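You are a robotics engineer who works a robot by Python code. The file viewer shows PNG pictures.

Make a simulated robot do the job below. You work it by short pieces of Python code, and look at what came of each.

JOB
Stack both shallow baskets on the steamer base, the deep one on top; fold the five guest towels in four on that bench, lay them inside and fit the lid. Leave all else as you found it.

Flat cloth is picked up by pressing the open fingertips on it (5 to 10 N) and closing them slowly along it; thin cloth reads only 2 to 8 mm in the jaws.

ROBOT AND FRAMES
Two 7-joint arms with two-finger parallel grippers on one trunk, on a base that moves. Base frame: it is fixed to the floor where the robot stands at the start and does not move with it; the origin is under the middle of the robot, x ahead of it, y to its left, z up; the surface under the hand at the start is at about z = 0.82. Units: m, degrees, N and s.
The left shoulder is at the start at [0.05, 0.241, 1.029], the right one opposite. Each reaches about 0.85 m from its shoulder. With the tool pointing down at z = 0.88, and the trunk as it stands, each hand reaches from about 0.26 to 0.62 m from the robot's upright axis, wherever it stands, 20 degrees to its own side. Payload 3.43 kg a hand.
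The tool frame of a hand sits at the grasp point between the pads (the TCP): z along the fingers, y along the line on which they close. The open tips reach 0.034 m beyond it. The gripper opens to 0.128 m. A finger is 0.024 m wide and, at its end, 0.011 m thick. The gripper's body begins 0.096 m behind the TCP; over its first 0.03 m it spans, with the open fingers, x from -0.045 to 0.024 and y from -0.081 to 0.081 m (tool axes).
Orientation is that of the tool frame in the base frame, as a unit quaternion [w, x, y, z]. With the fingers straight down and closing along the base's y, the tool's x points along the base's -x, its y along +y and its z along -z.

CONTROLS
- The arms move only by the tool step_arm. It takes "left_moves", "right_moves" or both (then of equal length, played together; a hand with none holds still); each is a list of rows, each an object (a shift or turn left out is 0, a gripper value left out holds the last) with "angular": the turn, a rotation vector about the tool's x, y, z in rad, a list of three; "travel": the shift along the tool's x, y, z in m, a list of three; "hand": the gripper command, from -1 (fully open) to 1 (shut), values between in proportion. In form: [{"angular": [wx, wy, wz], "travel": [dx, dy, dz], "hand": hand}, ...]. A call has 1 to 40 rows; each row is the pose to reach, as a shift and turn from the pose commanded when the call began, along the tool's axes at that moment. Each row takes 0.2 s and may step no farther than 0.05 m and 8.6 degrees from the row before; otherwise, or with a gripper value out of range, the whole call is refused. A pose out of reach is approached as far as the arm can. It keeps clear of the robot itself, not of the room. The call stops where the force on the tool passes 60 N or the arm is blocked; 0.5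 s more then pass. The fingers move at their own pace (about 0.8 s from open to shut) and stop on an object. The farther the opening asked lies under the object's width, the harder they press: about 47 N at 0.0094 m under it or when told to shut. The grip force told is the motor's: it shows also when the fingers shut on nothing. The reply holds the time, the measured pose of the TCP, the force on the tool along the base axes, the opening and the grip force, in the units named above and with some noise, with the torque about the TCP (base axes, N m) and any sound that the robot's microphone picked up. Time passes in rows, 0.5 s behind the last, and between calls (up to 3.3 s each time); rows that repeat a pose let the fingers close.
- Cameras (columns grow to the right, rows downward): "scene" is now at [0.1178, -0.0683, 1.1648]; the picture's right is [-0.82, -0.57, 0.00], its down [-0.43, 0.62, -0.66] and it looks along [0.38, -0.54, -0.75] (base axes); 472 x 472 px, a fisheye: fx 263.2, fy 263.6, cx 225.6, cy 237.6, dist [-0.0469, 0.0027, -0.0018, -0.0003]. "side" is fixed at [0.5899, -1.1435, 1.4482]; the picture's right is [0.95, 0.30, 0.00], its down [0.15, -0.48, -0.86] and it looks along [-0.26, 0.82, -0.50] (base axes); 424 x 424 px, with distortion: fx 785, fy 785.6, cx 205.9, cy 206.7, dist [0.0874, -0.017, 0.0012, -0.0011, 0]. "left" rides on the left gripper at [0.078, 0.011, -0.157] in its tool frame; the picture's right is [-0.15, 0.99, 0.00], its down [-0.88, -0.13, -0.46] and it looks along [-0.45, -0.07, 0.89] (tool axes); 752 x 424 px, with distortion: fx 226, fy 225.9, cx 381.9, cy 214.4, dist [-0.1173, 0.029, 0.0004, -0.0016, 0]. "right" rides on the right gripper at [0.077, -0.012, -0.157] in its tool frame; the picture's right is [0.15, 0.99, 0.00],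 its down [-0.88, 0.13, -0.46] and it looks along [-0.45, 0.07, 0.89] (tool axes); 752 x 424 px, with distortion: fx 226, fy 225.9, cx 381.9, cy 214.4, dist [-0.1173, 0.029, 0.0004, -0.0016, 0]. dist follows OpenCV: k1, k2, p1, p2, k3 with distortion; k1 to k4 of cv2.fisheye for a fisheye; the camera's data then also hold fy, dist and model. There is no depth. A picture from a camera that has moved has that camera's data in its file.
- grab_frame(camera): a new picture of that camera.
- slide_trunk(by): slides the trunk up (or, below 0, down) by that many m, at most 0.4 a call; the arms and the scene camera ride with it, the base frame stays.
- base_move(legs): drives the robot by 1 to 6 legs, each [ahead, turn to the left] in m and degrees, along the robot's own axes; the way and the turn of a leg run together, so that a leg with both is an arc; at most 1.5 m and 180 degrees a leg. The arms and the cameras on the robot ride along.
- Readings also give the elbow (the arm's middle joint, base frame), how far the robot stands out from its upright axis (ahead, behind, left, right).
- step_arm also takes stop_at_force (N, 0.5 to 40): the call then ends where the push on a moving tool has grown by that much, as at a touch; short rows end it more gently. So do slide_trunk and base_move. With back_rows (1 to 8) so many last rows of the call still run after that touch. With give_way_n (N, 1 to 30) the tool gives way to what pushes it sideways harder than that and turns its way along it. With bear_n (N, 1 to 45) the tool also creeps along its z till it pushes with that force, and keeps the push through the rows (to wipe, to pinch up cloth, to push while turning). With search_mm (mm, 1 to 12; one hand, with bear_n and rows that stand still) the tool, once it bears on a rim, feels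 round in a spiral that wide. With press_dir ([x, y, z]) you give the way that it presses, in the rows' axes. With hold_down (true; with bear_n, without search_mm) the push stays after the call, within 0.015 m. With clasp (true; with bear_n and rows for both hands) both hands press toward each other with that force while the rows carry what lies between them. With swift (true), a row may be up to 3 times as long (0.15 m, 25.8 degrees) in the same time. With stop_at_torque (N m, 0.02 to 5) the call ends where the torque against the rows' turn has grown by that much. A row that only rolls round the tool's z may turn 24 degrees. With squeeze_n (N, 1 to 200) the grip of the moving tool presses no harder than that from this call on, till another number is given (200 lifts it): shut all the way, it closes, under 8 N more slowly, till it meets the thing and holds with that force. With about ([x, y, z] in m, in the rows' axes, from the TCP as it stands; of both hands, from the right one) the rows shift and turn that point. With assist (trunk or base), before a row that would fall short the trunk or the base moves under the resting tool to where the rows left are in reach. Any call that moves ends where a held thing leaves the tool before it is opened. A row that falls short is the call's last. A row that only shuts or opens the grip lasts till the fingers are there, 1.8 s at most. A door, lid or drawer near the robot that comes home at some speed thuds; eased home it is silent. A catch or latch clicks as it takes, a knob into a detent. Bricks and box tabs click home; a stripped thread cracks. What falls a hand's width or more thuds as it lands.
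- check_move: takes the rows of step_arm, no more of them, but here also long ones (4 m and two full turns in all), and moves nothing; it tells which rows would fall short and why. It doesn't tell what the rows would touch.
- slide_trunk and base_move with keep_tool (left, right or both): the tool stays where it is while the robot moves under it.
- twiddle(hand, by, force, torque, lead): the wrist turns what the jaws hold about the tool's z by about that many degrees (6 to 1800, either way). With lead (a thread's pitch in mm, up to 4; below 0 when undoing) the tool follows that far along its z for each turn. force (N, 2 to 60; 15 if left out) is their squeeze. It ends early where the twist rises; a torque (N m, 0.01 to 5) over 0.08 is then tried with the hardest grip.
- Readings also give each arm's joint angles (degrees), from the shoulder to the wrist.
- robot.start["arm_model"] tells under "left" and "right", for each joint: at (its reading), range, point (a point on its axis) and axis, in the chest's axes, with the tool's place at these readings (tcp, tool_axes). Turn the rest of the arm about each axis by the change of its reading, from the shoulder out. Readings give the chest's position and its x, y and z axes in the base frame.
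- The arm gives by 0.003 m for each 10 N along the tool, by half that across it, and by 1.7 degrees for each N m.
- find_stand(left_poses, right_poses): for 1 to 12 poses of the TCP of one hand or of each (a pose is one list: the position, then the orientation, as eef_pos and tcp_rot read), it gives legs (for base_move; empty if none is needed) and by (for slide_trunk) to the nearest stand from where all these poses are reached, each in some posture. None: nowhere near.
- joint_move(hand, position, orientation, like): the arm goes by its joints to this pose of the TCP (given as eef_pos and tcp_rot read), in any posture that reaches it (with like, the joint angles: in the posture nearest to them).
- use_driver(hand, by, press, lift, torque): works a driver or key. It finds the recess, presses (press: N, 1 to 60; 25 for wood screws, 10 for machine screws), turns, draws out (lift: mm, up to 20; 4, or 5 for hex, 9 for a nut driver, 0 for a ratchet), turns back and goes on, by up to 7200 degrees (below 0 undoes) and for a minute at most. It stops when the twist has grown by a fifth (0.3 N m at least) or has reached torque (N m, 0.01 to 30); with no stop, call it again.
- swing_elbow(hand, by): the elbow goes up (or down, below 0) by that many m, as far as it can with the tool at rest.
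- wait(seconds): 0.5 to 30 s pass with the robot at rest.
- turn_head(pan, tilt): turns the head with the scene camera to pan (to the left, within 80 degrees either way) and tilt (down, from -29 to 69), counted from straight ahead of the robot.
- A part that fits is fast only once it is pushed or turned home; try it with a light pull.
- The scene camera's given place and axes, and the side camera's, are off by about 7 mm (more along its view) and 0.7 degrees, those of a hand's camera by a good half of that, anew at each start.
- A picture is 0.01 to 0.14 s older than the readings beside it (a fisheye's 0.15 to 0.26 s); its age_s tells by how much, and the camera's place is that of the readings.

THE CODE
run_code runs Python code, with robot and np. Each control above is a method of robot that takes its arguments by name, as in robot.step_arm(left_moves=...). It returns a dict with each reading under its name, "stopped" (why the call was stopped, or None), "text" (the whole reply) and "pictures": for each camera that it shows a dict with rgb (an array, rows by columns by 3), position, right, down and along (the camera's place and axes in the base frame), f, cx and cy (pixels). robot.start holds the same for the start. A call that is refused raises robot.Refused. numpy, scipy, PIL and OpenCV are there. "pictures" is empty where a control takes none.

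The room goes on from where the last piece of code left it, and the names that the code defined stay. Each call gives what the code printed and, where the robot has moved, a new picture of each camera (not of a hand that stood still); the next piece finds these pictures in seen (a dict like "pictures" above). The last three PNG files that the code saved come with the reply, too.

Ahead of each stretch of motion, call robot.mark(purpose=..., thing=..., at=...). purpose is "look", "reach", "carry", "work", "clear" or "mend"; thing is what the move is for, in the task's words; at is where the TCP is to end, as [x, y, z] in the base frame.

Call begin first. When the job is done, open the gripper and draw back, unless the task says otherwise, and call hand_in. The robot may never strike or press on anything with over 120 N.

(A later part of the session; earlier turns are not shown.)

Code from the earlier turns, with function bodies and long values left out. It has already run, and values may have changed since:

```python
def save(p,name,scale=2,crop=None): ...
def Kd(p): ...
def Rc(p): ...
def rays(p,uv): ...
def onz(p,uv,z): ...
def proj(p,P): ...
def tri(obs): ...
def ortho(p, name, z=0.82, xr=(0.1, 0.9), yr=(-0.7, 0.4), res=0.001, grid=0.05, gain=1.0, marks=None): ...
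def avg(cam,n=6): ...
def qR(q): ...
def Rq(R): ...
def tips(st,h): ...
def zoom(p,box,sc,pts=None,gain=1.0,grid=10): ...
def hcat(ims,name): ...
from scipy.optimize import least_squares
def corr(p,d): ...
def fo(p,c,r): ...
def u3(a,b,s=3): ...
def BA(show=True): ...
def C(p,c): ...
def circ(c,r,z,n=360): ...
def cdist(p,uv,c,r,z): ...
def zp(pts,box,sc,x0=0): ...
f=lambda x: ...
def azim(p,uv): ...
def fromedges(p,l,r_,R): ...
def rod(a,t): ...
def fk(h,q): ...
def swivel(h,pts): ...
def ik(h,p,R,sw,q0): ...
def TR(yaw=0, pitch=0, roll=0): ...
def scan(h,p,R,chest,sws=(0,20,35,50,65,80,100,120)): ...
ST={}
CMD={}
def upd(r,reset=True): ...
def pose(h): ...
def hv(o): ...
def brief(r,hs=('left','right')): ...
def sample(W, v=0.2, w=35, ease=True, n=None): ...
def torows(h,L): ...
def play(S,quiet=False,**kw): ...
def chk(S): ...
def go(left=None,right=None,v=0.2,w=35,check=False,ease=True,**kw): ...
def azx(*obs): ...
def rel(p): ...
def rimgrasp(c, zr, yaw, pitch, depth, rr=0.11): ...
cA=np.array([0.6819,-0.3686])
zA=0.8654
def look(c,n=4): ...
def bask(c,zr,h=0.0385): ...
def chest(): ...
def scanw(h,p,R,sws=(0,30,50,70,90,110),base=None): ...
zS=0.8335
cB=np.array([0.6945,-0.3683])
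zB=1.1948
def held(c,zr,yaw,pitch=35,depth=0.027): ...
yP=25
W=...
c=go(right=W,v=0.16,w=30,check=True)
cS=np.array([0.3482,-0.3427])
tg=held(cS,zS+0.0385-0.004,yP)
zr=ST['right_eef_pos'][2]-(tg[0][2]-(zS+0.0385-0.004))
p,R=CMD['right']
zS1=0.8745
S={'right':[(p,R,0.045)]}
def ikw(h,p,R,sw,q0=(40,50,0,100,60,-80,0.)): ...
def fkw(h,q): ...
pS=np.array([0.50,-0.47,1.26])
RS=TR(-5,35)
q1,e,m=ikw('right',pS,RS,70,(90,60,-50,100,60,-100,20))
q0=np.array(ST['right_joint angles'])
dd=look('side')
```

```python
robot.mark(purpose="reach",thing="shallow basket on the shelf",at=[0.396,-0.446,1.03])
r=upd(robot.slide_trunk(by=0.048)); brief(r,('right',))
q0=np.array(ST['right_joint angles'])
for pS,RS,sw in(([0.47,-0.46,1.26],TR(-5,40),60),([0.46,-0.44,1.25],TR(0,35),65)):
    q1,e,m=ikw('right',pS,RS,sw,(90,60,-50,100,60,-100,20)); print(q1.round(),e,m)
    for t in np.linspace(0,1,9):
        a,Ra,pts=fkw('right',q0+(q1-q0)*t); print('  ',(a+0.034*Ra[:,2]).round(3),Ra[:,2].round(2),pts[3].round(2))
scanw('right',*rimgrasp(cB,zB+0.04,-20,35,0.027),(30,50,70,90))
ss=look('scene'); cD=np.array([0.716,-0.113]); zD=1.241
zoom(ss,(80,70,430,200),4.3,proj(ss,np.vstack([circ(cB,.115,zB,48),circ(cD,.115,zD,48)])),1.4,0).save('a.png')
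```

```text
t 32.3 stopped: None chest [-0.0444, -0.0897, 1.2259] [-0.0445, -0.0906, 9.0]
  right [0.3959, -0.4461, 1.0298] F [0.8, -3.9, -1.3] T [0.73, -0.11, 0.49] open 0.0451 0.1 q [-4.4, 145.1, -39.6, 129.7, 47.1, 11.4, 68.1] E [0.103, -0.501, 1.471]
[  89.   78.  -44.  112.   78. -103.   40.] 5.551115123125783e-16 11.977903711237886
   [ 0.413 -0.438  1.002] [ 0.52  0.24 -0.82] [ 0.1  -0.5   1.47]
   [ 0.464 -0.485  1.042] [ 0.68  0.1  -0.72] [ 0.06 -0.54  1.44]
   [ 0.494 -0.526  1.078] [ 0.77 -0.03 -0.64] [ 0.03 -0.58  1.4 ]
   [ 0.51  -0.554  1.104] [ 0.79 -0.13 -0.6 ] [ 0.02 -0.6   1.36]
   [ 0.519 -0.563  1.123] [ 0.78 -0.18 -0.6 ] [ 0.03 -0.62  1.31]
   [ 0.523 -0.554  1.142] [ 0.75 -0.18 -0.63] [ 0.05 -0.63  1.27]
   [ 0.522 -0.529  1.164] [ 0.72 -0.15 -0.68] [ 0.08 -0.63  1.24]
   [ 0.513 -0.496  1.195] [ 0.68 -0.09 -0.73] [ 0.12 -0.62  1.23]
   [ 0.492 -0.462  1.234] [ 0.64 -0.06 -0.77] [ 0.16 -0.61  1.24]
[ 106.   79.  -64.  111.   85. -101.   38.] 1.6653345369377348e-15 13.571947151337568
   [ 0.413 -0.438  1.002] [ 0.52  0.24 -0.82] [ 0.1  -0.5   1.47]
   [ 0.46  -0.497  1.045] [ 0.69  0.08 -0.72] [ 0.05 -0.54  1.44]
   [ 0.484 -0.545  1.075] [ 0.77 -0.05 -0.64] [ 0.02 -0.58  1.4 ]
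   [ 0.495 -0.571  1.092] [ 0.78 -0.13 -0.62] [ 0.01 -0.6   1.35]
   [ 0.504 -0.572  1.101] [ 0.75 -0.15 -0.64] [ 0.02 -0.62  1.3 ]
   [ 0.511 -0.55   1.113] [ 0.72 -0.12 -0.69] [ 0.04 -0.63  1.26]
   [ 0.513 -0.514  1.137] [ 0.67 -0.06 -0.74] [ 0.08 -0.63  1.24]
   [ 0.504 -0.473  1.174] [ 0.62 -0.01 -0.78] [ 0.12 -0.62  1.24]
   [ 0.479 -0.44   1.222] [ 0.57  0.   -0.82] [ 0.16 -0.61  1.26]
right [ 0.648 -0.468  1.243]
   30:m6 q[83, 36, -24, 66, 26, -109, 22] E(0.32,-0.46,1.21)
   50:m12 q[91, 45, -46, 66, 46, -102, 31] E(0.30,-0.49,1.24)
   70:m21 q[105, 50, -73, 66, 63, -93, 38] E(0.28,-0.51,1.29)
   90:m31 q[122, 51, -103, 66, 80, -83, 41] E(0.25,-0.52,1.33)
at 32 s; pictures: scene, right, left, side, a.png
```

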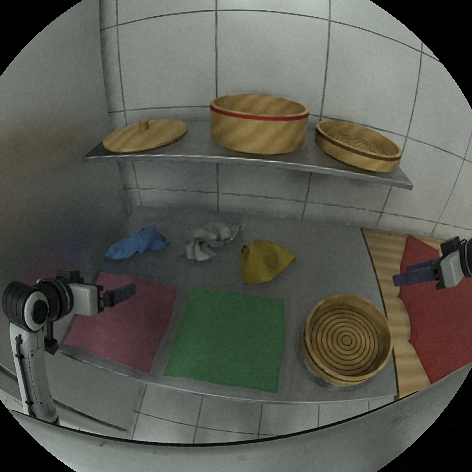

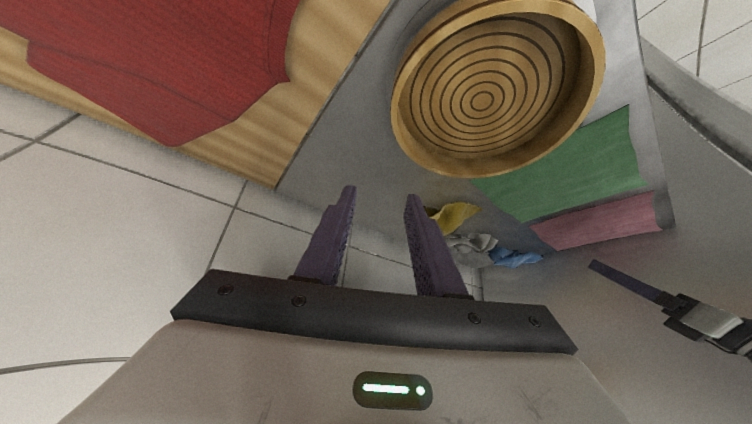

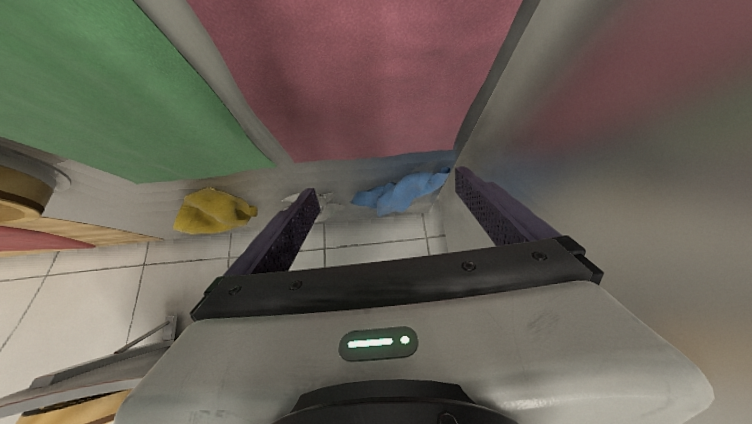

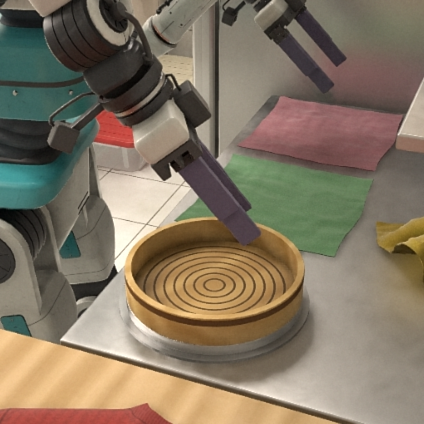

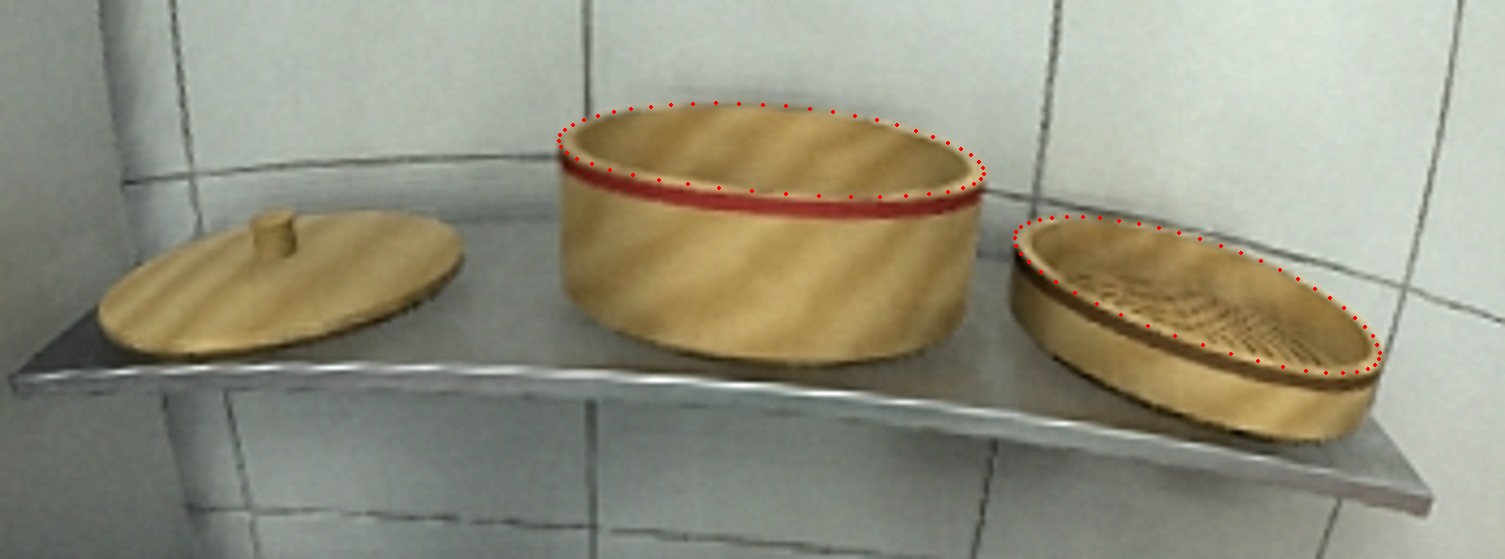

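```python
pS=np.array([0.465,-0.46,1.26]); RS=TR(-5,40); q1,e,m=ikw('right',pS,RS,58,(90,60,-50,100,60,-100,20))
pB,RB=rimgrasp(cB,zB,-20,35,0.027)
robot.mark(purpose="reach",thing="shallow basket on the shelf",at=pB.tolist())
r=upd(robot.joint_move(hand='right',position=pS.tolist(),orientation=Rq(RS),like=q1.tolist())); brief(r,('right',))
preB=pB+[0,0,0.04]-0.02*RB[:,2]
c=go(right=[(preB,RB,0.045),(pB,RB)],check=True)
if not r['stopped'] and 'every row' in c['text']:
    r=go(right=[(preB,RB,0.045)])
    rr_=look('right'); zoom(rr_,(150,20,700,330),2.7,proj(rr_,circ(cB,.115,zB,72)),1.3,0).save('a.png')
```

```text
t 35.9 stopped: None chest [-0.0444, -0.0897, 1.2288] [-0.0446, -0.0906, 9.0]
  right [0.4652, -0.4594, 1.26] F [1.2, -1.4, -1.9] T [0.11, -0.32, 0.13] open 0.0451 0.1 q [78.7, 76.3, -32.0, 113.7, 75.7, -106.1, 39.6] E [0.17, -0.603, 1.229]
check: 8 rows; every row is in reach
t 37.6 stopped: None chest [-0.0446, -0.0898, 1.2266] [-0.0446, -0.0906, 9.0]
  right [0.6367, -0.4649, 1.2591] F [-0.1, -1.1, -3.8] T [-0.03, -0.66, 0.41] open 0.0451 0.1 q [94.4, 46.0, -48.9, 67.5, 48.6, -103.9, 32.7] E [0.294, -0.497, 1.257]
  > right joints allow a turn about the tool's z of: [190.0, -210.0]
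at 38 s; pictures: scene, right, side, a.png
```

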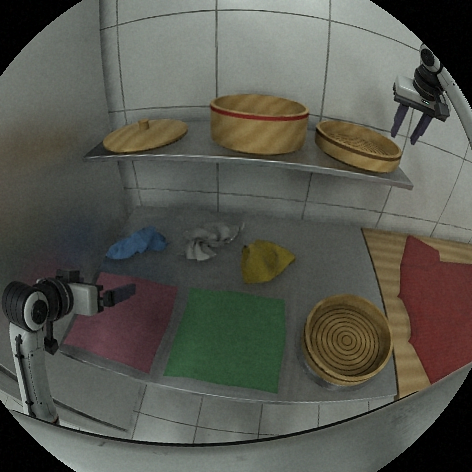

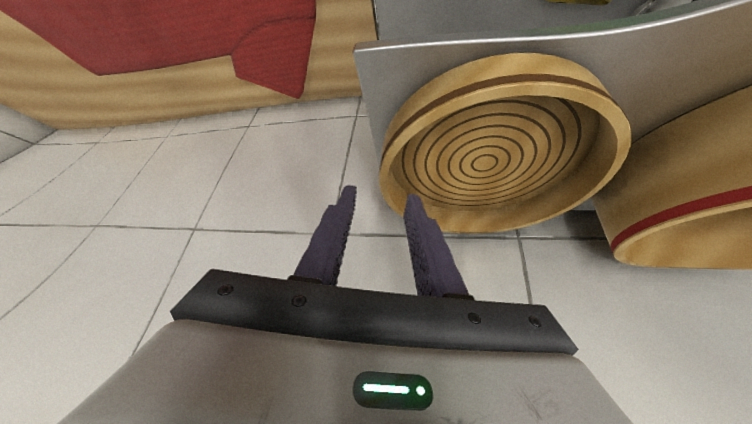

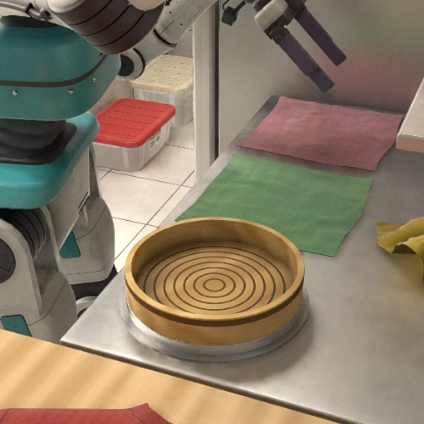

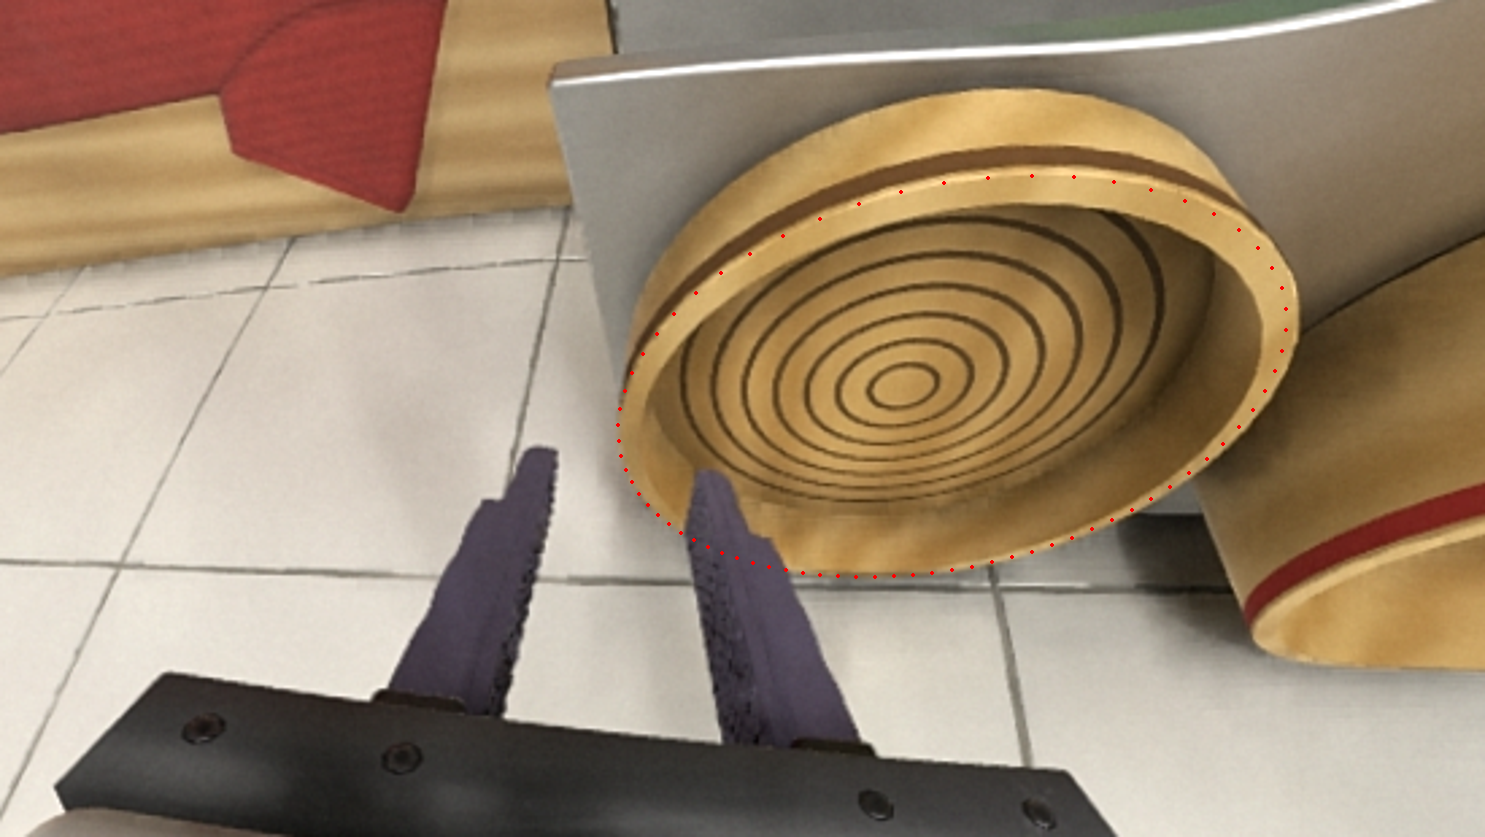

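```python
pts=zp([(1030,167),(850,203),(700,283),(622,410),(650,515),(860,576),(1050,546),(1220,455),(1299,320),(1260,225),(1160,181)],(150,20),2.7)
s=least_squares(lambda x:cdist(rr_,pts,x,0.115,x[2]),[*cB,zB],x_scale=.01); print(s.x.round(4),s.fun.round(1))
cB=s.x[:2]; zB=min(s.x[2],1.196)
pB,RB=rimgrasp(cB,zB,-20,35,0.027)
S=sample({'right':[(pB+[0,0,0.012],RB,0.045),(pB,RB)]},0.09); S['right']+=[(pB,RB,0.0)]
r=play(S)
yP=35
WB=[held(cB+[-0.012,0],zB+0.022,-20),held(np.array([0.56,-0.375]),zB+0.028,-5),held(np.array([0.425,-0.37]),zB+0.0,15),held(np.array([0.37,-0.352]),1.04,28),held(cS,zS1+0.0385+0.026,yP)]
c=go(right=WB,v=0.17,w=30,check=True)
for w_ in WB[2:]: scanw('right',*w_,(50,70))
```

```text
[ 0.6912 -0.3678  1.1968] [ 0.  -0.5  0.6 -1.3  1.9 -0.6 -0.7  0.2 -0.6  0.9 -0.3]
t 40.1 stopped: None chest [-0.0446, -0.0897, 1.2266] [-0.0446, -0.0906, 9.0]
  right [0.6441, -0.468, 1.2034] F [-1.1, -2.2, -1.7] T [0.17, -0.65, 0.52] open 0.0099 46.7 q [86.0, 49.1, -48.0, 72.7, 48.7, -98.9, 36.0] E [0.286, -0.511, 1.225]
  > right joints allow a turn about the tool's z of: [190.0, -210.0]
check: 16 rows; every row is in reach
right [ 0.444 -0.479  1.204]
   50:m12 q[28, 77, 17, 112, 85, -103, 14] E(0.13,-0.61,1.18)
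   70:m-35 q[-102, 86, 135, 112, 96, -86, 14] E(0.08,-0.63,1.24)
right [ 0.413 -0.454  1.048]
   50:m3 q[167, 124, -139, 124, 76, -92, -6] E(0.06,-0.59,1.07)
   70:m19 q[138, 112, -124, 124, 85, -74, -3] E(0.03,-0.62,1.15)
right [ 0.403 -0.438  0.947]
   50:m21 q[-20, 45, 34, 122, 69, -83, -22] E(0.02,-0.55,1.02)
   70:m21 q[-36, 59, 36, 122, 76, -66, -16] E(0.01,-0.60,1.10)
at 40 s; pictures: scene, right, side
```

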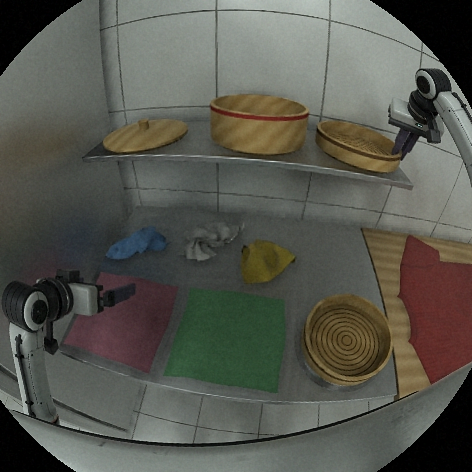

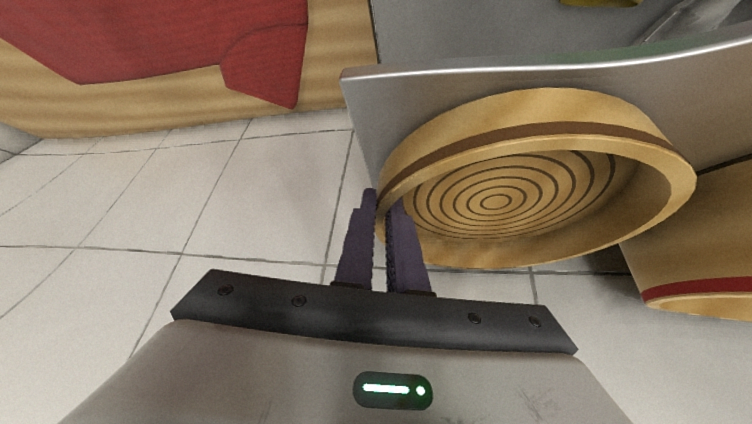

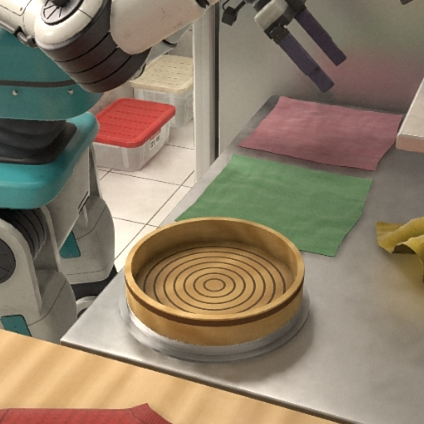

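```python
yP=45
WB=[held(cB+[-0.012,0],zB+0.022,-20),held(np.array([0.56,-0.375]),zB+0.028,0),held(np.array([0.43,-0.37]),zB+0.012,25),held(np.array([0.385,-0.355]),1.05,38),held(cS,zS1+0.0385+0.024,yP)]
c=go(right=WB,v=0.17,w=30,check=True)
if 'every row' in c['text']:
    robot.mark(purpose="carry",thing="second shallow basket onto the first",at=held(cS,zS1+0.0385,yP)[0].tolist())
    r=go(right=WB,v=0.17,w=30)
    rr_=look('right'); dd=look('side'); zr=zS1+0.0385+0.024
    zoom(rr_,(150,20,720,330),2.6,proj(rr_,np.vstack([circ(cS,.115,zr,72),circ(cS,.115,zS1,72)])),1.3,0).save('a.png')
    zoom(dd,(100,160,330,380),5,proj(dd,np.vstack([circ(cS,.115,zr,72),circ(cS,.115,zr-.0385,72),circ(cS,.115,zS1,72)]))).save('b.png')
```

```text
check: 18 rows; every row is in reach
t 44.2 stopped: None chest [-0.0444, -0.0899, 1.2245] [-0.0446, -0.0906, 9.0]
  right [0.4184, -0.4279, 0.9443] F [0.8, -1.8, -4.3] T [0.39, -0.44, 0.44] open 0.0099 46.9 q [47.2, 100.0, -69.4, 116.1, 104.2, -35.2, -29.8] E [0.066, -0.629, 1.254]
  > right joints allow a turn about the tool's z of: [200.0, -140.0]
at 44 s; pictures: scene, right, side, a.png, b.png
```

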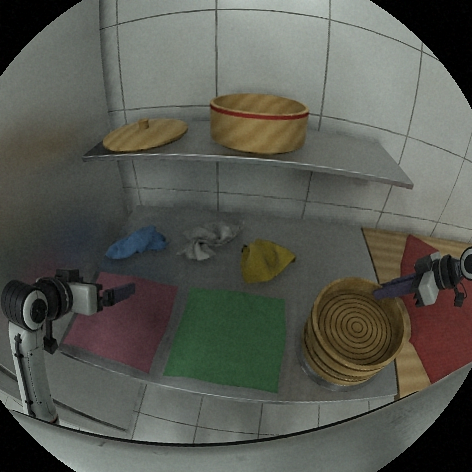

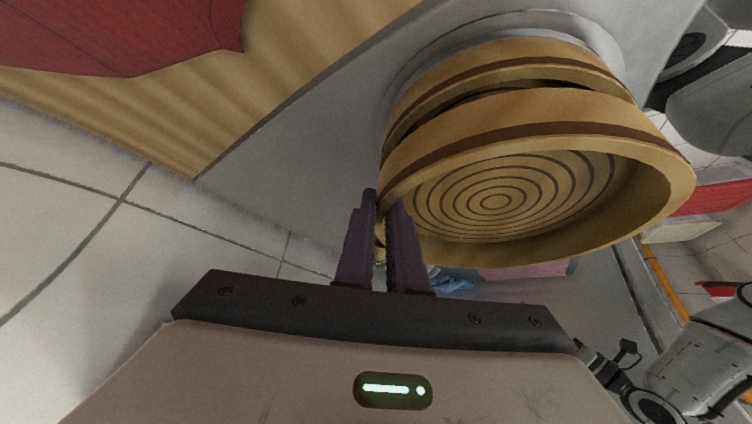

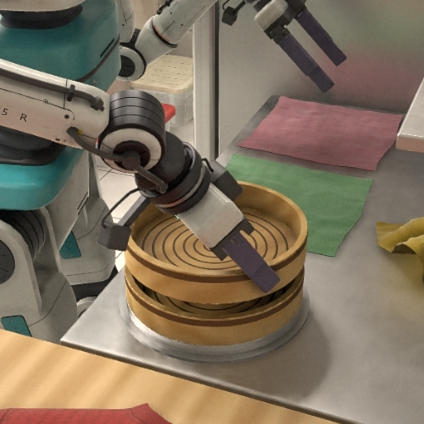

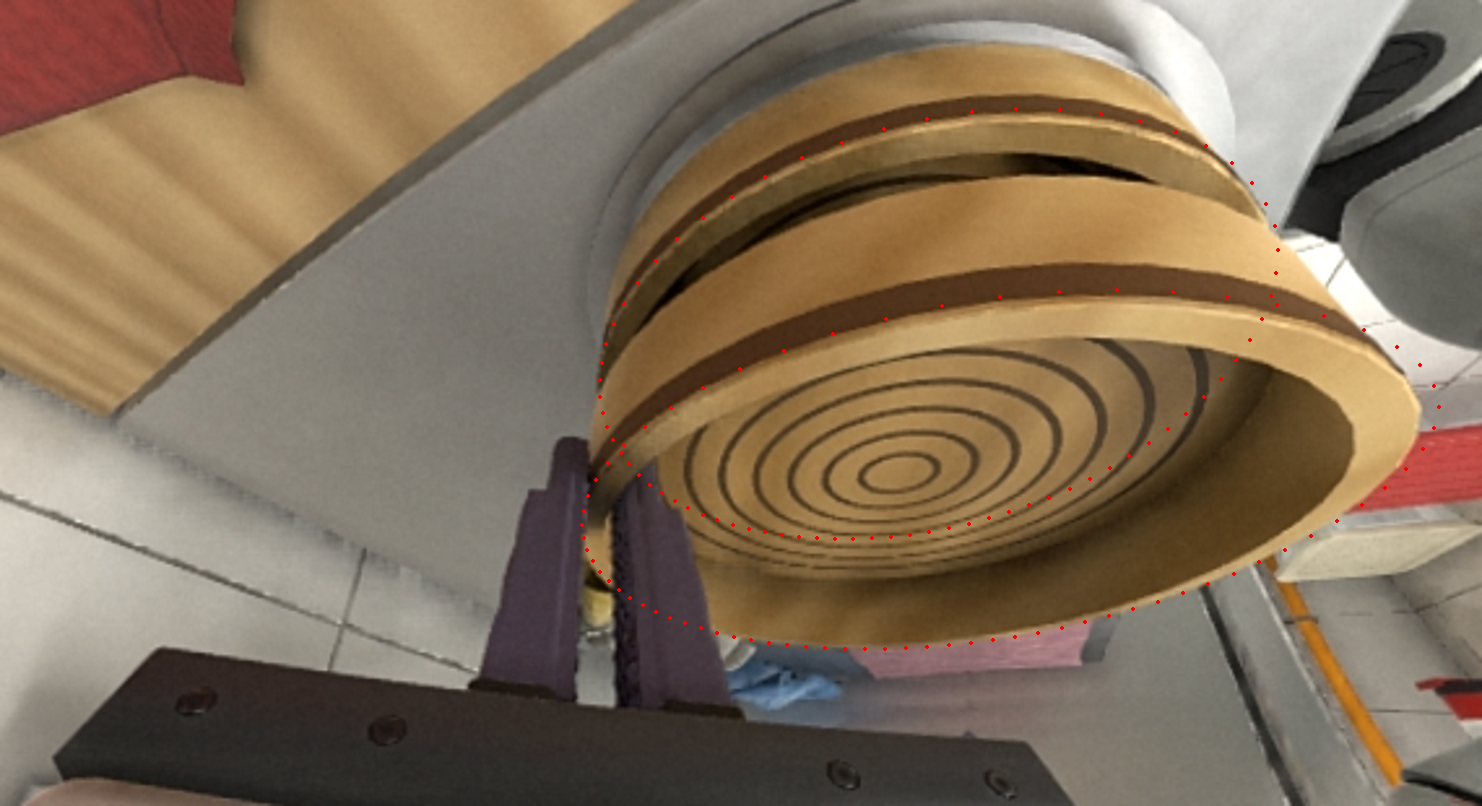

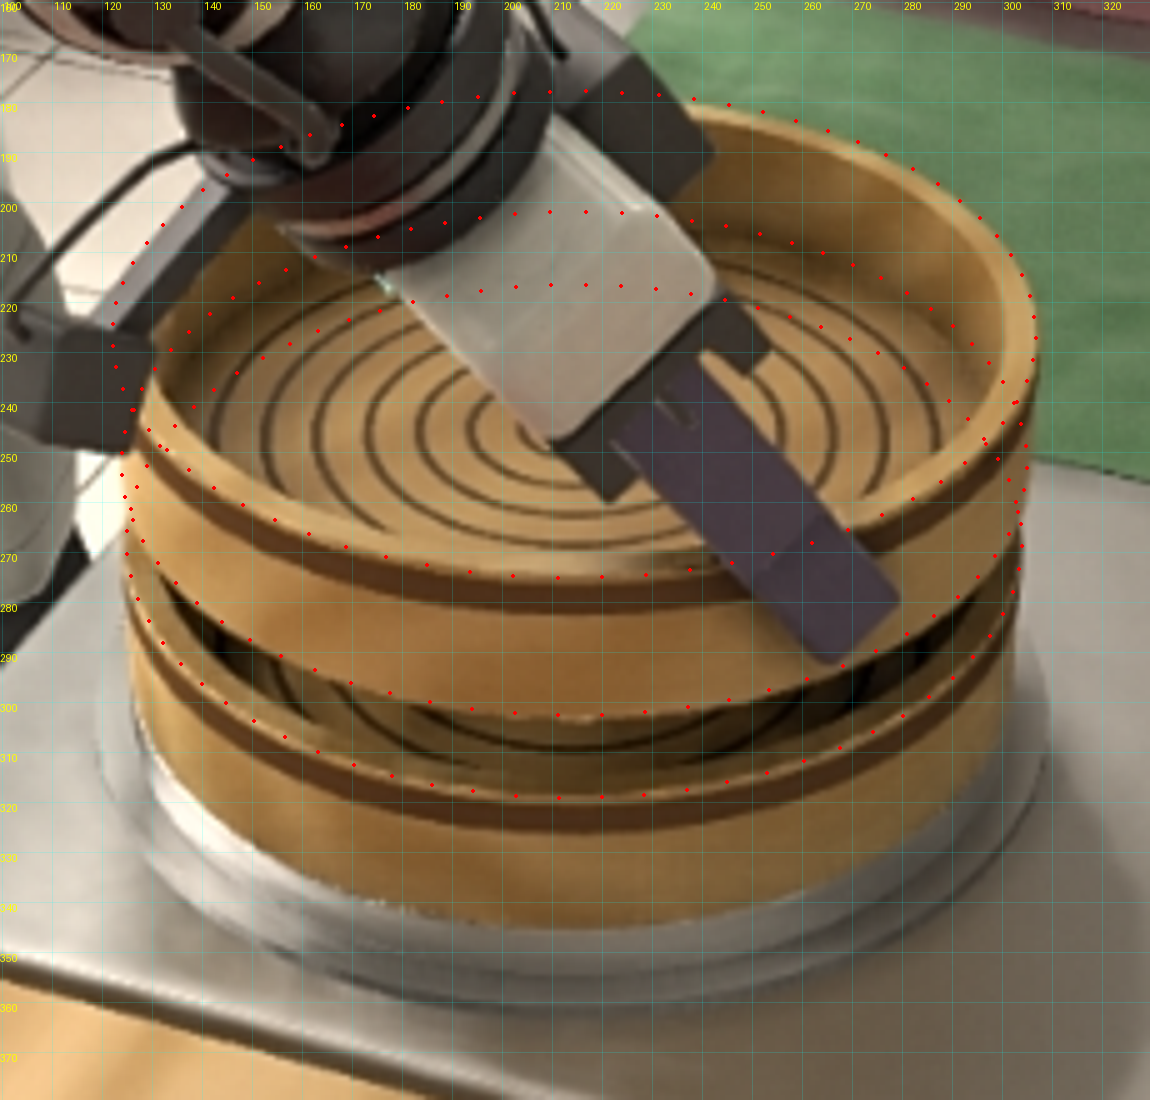

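```python
tg=held(cS+[-0.0004,0.0003],zS1+0.0385-0.005,yP)
r=go(right=[tg],v=0.025,ease=False,stop_at_force=7)
zS2=ST['right_eef_pos'][2]-(tg[0][2]-(zS1+0.0385-0.005)); print('rim z',zS2)
dd=look('side'); zoom(dd,(100,170,330,380),5).save('b.png')
pD,RD=rimgrasp(cD,zD,-10,35,0.036)
scanw('right',pD+[0,0,0.055],RD,(30,50,70,90)); scanw('right',*rimgrasp(cD,zD+0.055,-10,45,0.036),(30,50,70,90))
```

```text
t 46.0 stopped: stopped in row 6 (right hand): the force on the tool changed by as much as was asked; the commanded pose now lies on the row's line, as far along as the tool got chest [-0.0445, -0.0898, 1.2244] [-0.0446, -0.0906, 9.0]
  right [0.4187, -0.4273, 0.9223] F [0.5, -2.0, -2.3] T [0.01, -0.43, 0.24] open 0.0099 47.2 q [45.6, 98.1, -71.3, 114.3, 104.4, -32.3, -31.8] E [0.074, -0.629, 1.246]
  > right joints allow a turn about the tool's z of: [200.0, -140.0]
  > stopped in row 6 (right hand): the force on the tool changed by as much as was asked; the commanded pose now lies on the row's line, as far along as the tool got
rim z 0.9145659132579617
right [ 0.687 -0.22   1.295]
   30:m12 q[100, 4, -28, 38, 17, -102, 27] E(0.34,-0.29,1.30)
   50:m15 q[104, 9, -47, 38, 37, -99, 33] E(0.34,-0.31,1.31)
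   70:m20 q[110, 13, -67, 38, 56, -95, 37] E(0.33,-0.33,1.33)
   90:m26 q[116, 14, -88, 38, 75, -89, 40] E(0.32,-0.33,1.36)
right [ 0.682 -0.219  1.293]
   30:m10 q[89, 8, -27, 61, 12, -104, 30] E(0.35,-0.31,1.24)
   50:m14 q[95, 16, -45, 61, 31, -101, 40] E(0.35,-0.34,1.27)
   70:m20 q[104, 21, -65, 61, 49, -94, 47] E(0.34,-0.37,1.30)
   90:m29 q[114, 24, -87, 61, 66, -85, 53] E(0.32,-0.39,1.34)
at 46 s; pictures: scene, right, side, b.png
```

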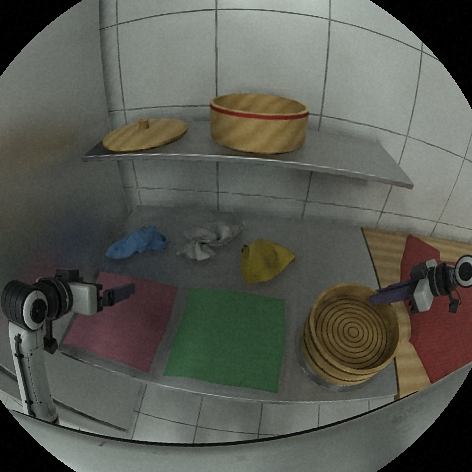

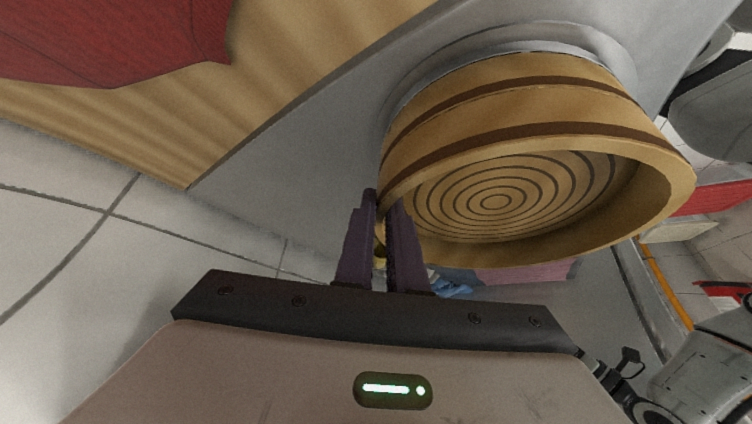

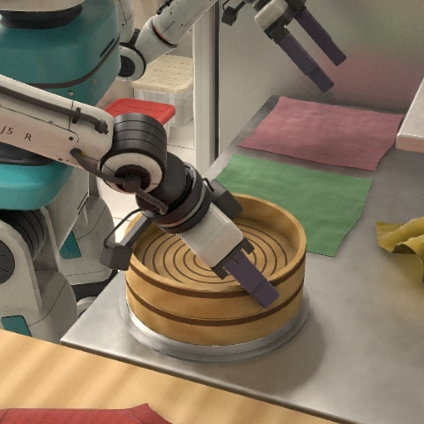

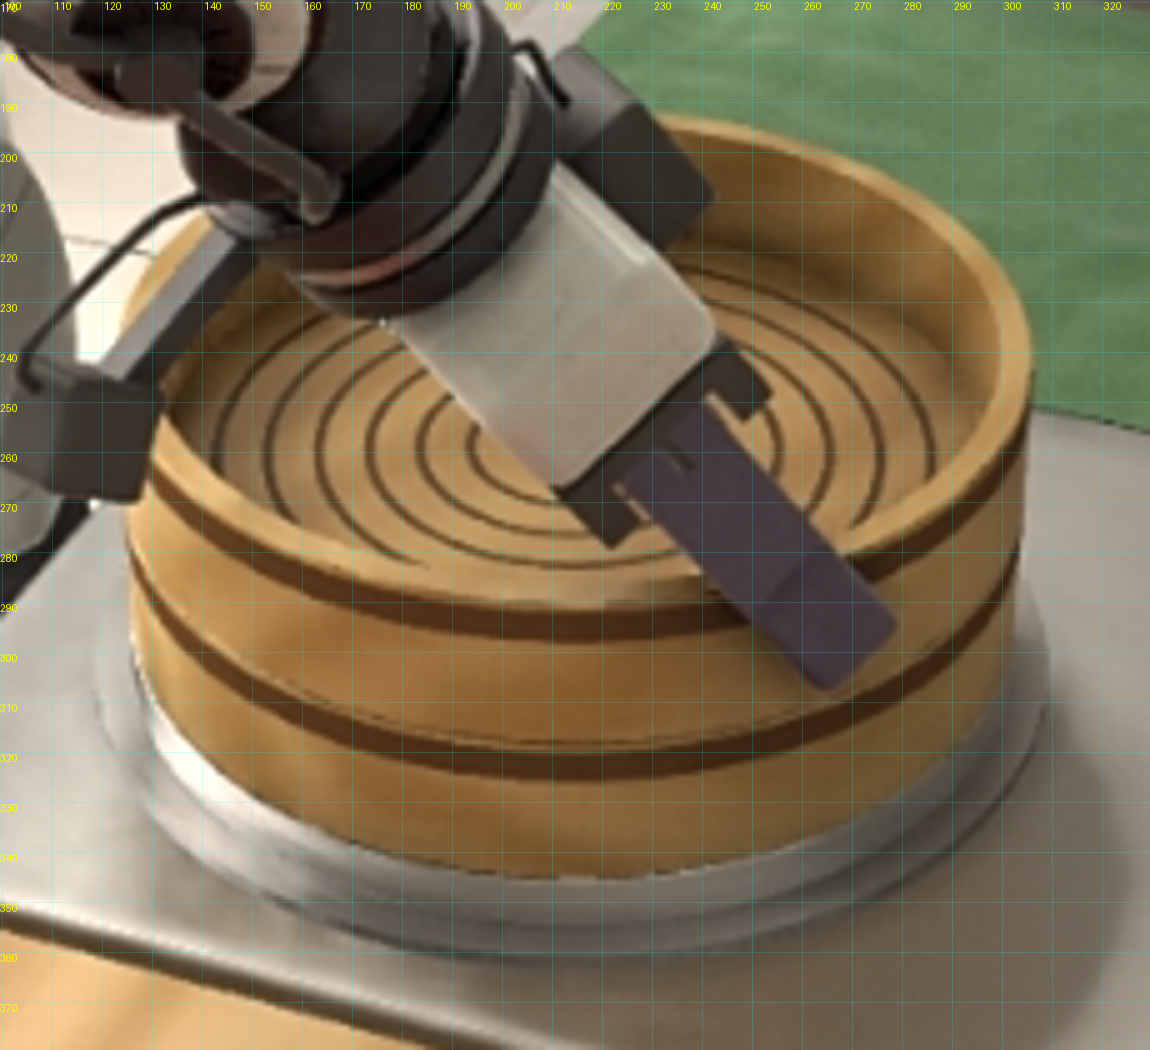

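```python
def heldD(c,zr,yaw):
    p,R=rimgrasp(c,zr,yaw,38,0.036,0.1095); f=np.array([np.cos(np.radians(yaw)),np.sin(np.radians(yaw)),0]); return p+0.0045*f,R
p,R=CMD['right']; pD,RD=heldD(cD,zD,-10); preD=pD+[0,0,0.05]-0.015*RD[:,2]
robot.mark(purpose="clear",thing="second shallow basket",at=(p+[0,0,0.045]).tolist())
r=play({'right':[(p,R,0.045)]},quiet=True)
W=[(p+[0.003,0,0.045],R,0.045),([0.47,-0.41,1.13],TR(30,36)),([0.53,-0.33,1.27],TR(10,38)),(preD,RD)]
c=go(right=W+[(pD,RD)],check=True)
if 'every row' in c['text']:
    robot.mark(purpose="reach",thing="deep basket",at=pD.tolist())
    r=go(right=W)
    rr_=look('right'); zoom(rr_,(150,20,700,330),2.7,proj(rr_,circ(cD,.115,zD,72)),1.3,0).save('a.png')
```

```text
check: 18 rows; every row is in reach
t 50.4 stopped: None chest [-0.0445, -0.09, 1.2252] [-0.0446, -0.0906, 9.0]
  right [0.6805, -0.2173, 1.3007] F [-0.2, -1.5, -3.6] T [0.06, -0.77, 0.43] open 0.0449 0.2 q [107.2, 14.8, -63.5, 45.9, 51.6, -96.9, 40.5] E [0.335, -0.339, 1.324]
  > right joints allow a turn about the tool's z of: [140.0, -210.0]
at 50 s; pictures: scene, right, side, a.png
```

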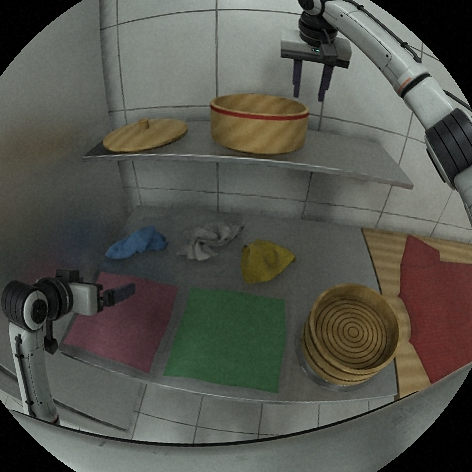

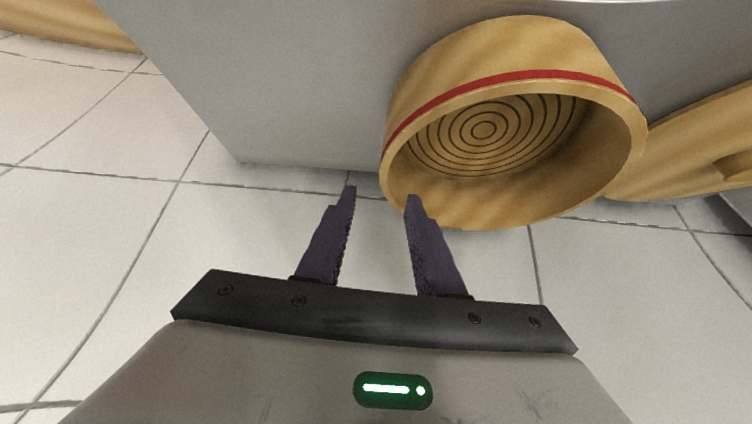

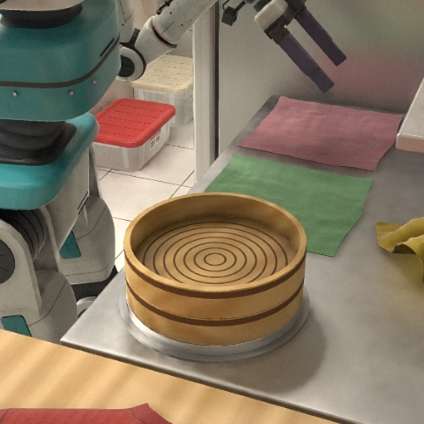

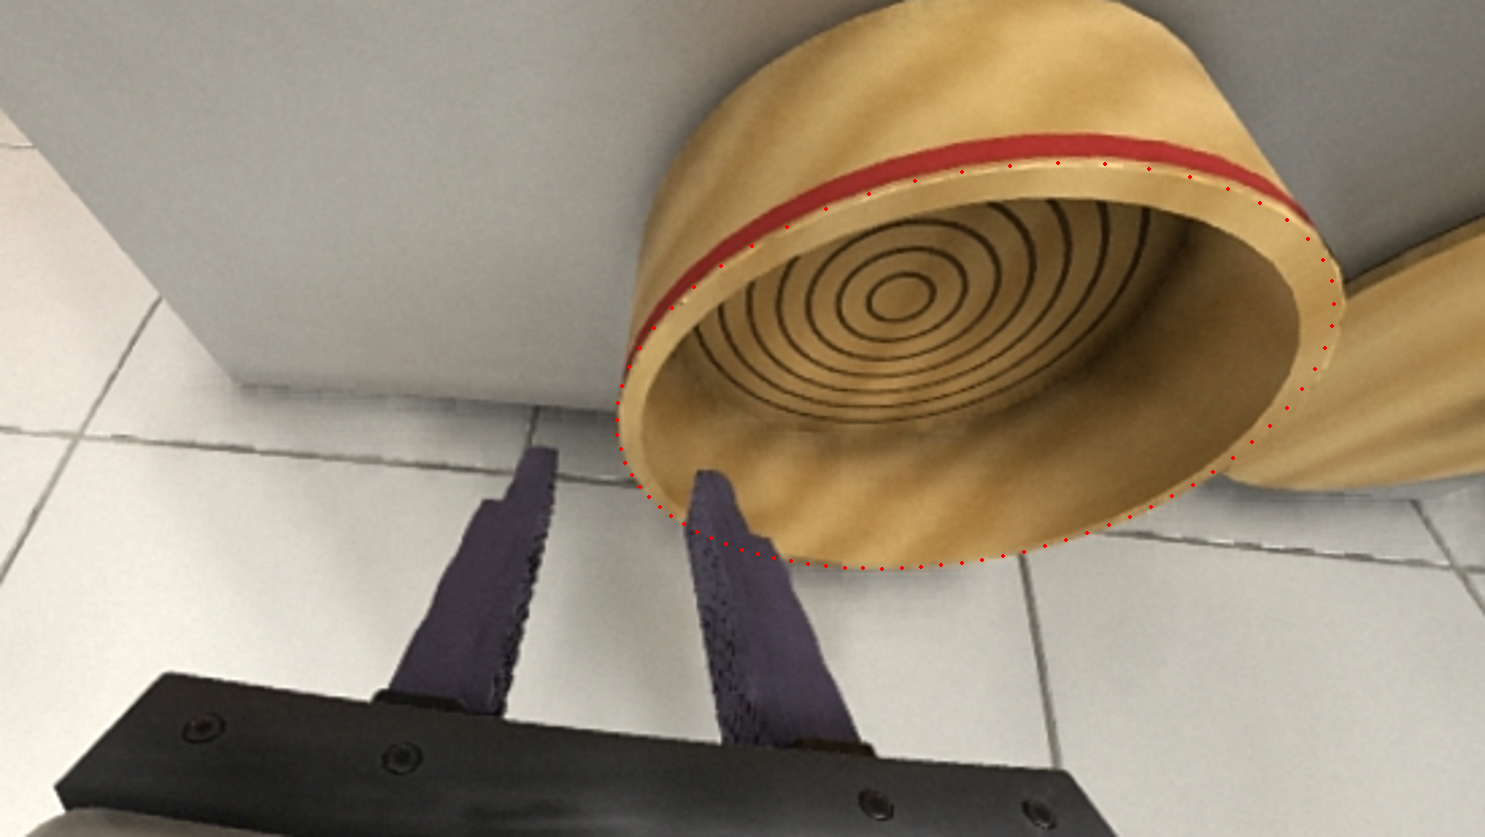

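```python
pts=zp([(1060,157),(850,192),(700,275),(617,415),(650,500),(880,570),(1060,545),(1230,466),(1344,300),(1310,228),(1200,174)],(150,20),2.7)
s=least_squares(lambda x:cdist(rr_,pts,x,0.115,x[2]),[*cD,zD],x_scale=.01); print(s.x.round(4),s.fun.round(1))
cD=s.x[:2]; zD=s.x[2]-0.0005; hD=zD-1.196+0.0395; print(hD)
pD,RD=heldD(cD,zD,-10)
S=sample({'right':[(pD+[0,0,0.018],RD,0.045),(pD,RD)]},0.09); S['right']+=[(pD,RD,0.0)]
r=play(S)
zS2=0.914; yP=45; zr=zS2+hD+0.024
WD=[heldD(cD+[-0.012,0],zD+0.022,-10),heldD(np.array([0.575,-0.2]),zD+0.028,8),heldD(np.array([0.435,-0.305]),zD+0.012,28),heldD(np.array([0.38,-0.335]),1.125,40),heldD(cS,zr,yP)]
c=go(right=WD,v=0.17,w=30,check=True)
if 'every row' in c['text'] and 0.006<ST['right_opening']<0.016:
    robot.mark(purpose="carry",thing="deep basket onto the stack",at=heldD(cS,zS2+hD,yP)[0].tolist())
    r=go(right=WD,v=0.17,w=30)
    rr_=look('right'); dd=look('side')
    zoom(rr_,(150,0,740,330),2.5,proj(rr_,np.vstack([circ(cS,.115,zr,72),circ(cS,.115,zr-hD,72),circ(cS,.115,zS2,72)])),1.3,0).save('a.png')
    zoom(dd,(100,90,330,380),4.5,proj(dd,np.vstack([circ(cS,.115,zr,72),circ(cS,.115,zr-hD,72),circ(cS,.115,zS2,72)]))).save('b.png')
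```

```text
[ 0.7137 -0.1137  1.2425] [ 0.1  1.3  0.7 -1.2 -0.2  0.2  0.6  0.9  0.2 -0.5 -0.6]
0.085545986453499
t 52.6 stopped: None chest [-0.0445, -0.0897, 1.2242] [-0.0445, -0.0906, 9.0]
  right [0.6879, -0.2196, 1.2395] F [0.8, -2.6, -2.9] T [0.29, -0.57, 0.46] open 0.0106 47.1 q [100.2, 19.9, -65.5, 55.7, 51.7, -93.8, 45.8] E [0.342, -0.365, 1.285]
  > right joints allow a turn about the tool's z of: [160.0, -220.0]
check: 17 rows; every row is in reach
t 56.5 stopped: None chest [-0.0443, -0.0899, 1.2244] [-0.0446, -0.0906, 9.0]
  right [0.4203, -0.4252, 1.0213] F [0.7, -2.1, -4.7] T [-0.01, -0.49, 0.4] open 0.0106 46.9 q [62.5, 104.3, -70.6, 119.2, 108.7, -45.4, -28.6] E [0.038, -0.63, 1.257]
  > right joints allow a turn about the tool's z of: [240.0, -140.0]
at 57 s; pictures: scene, right, side, a.png, b.png
```

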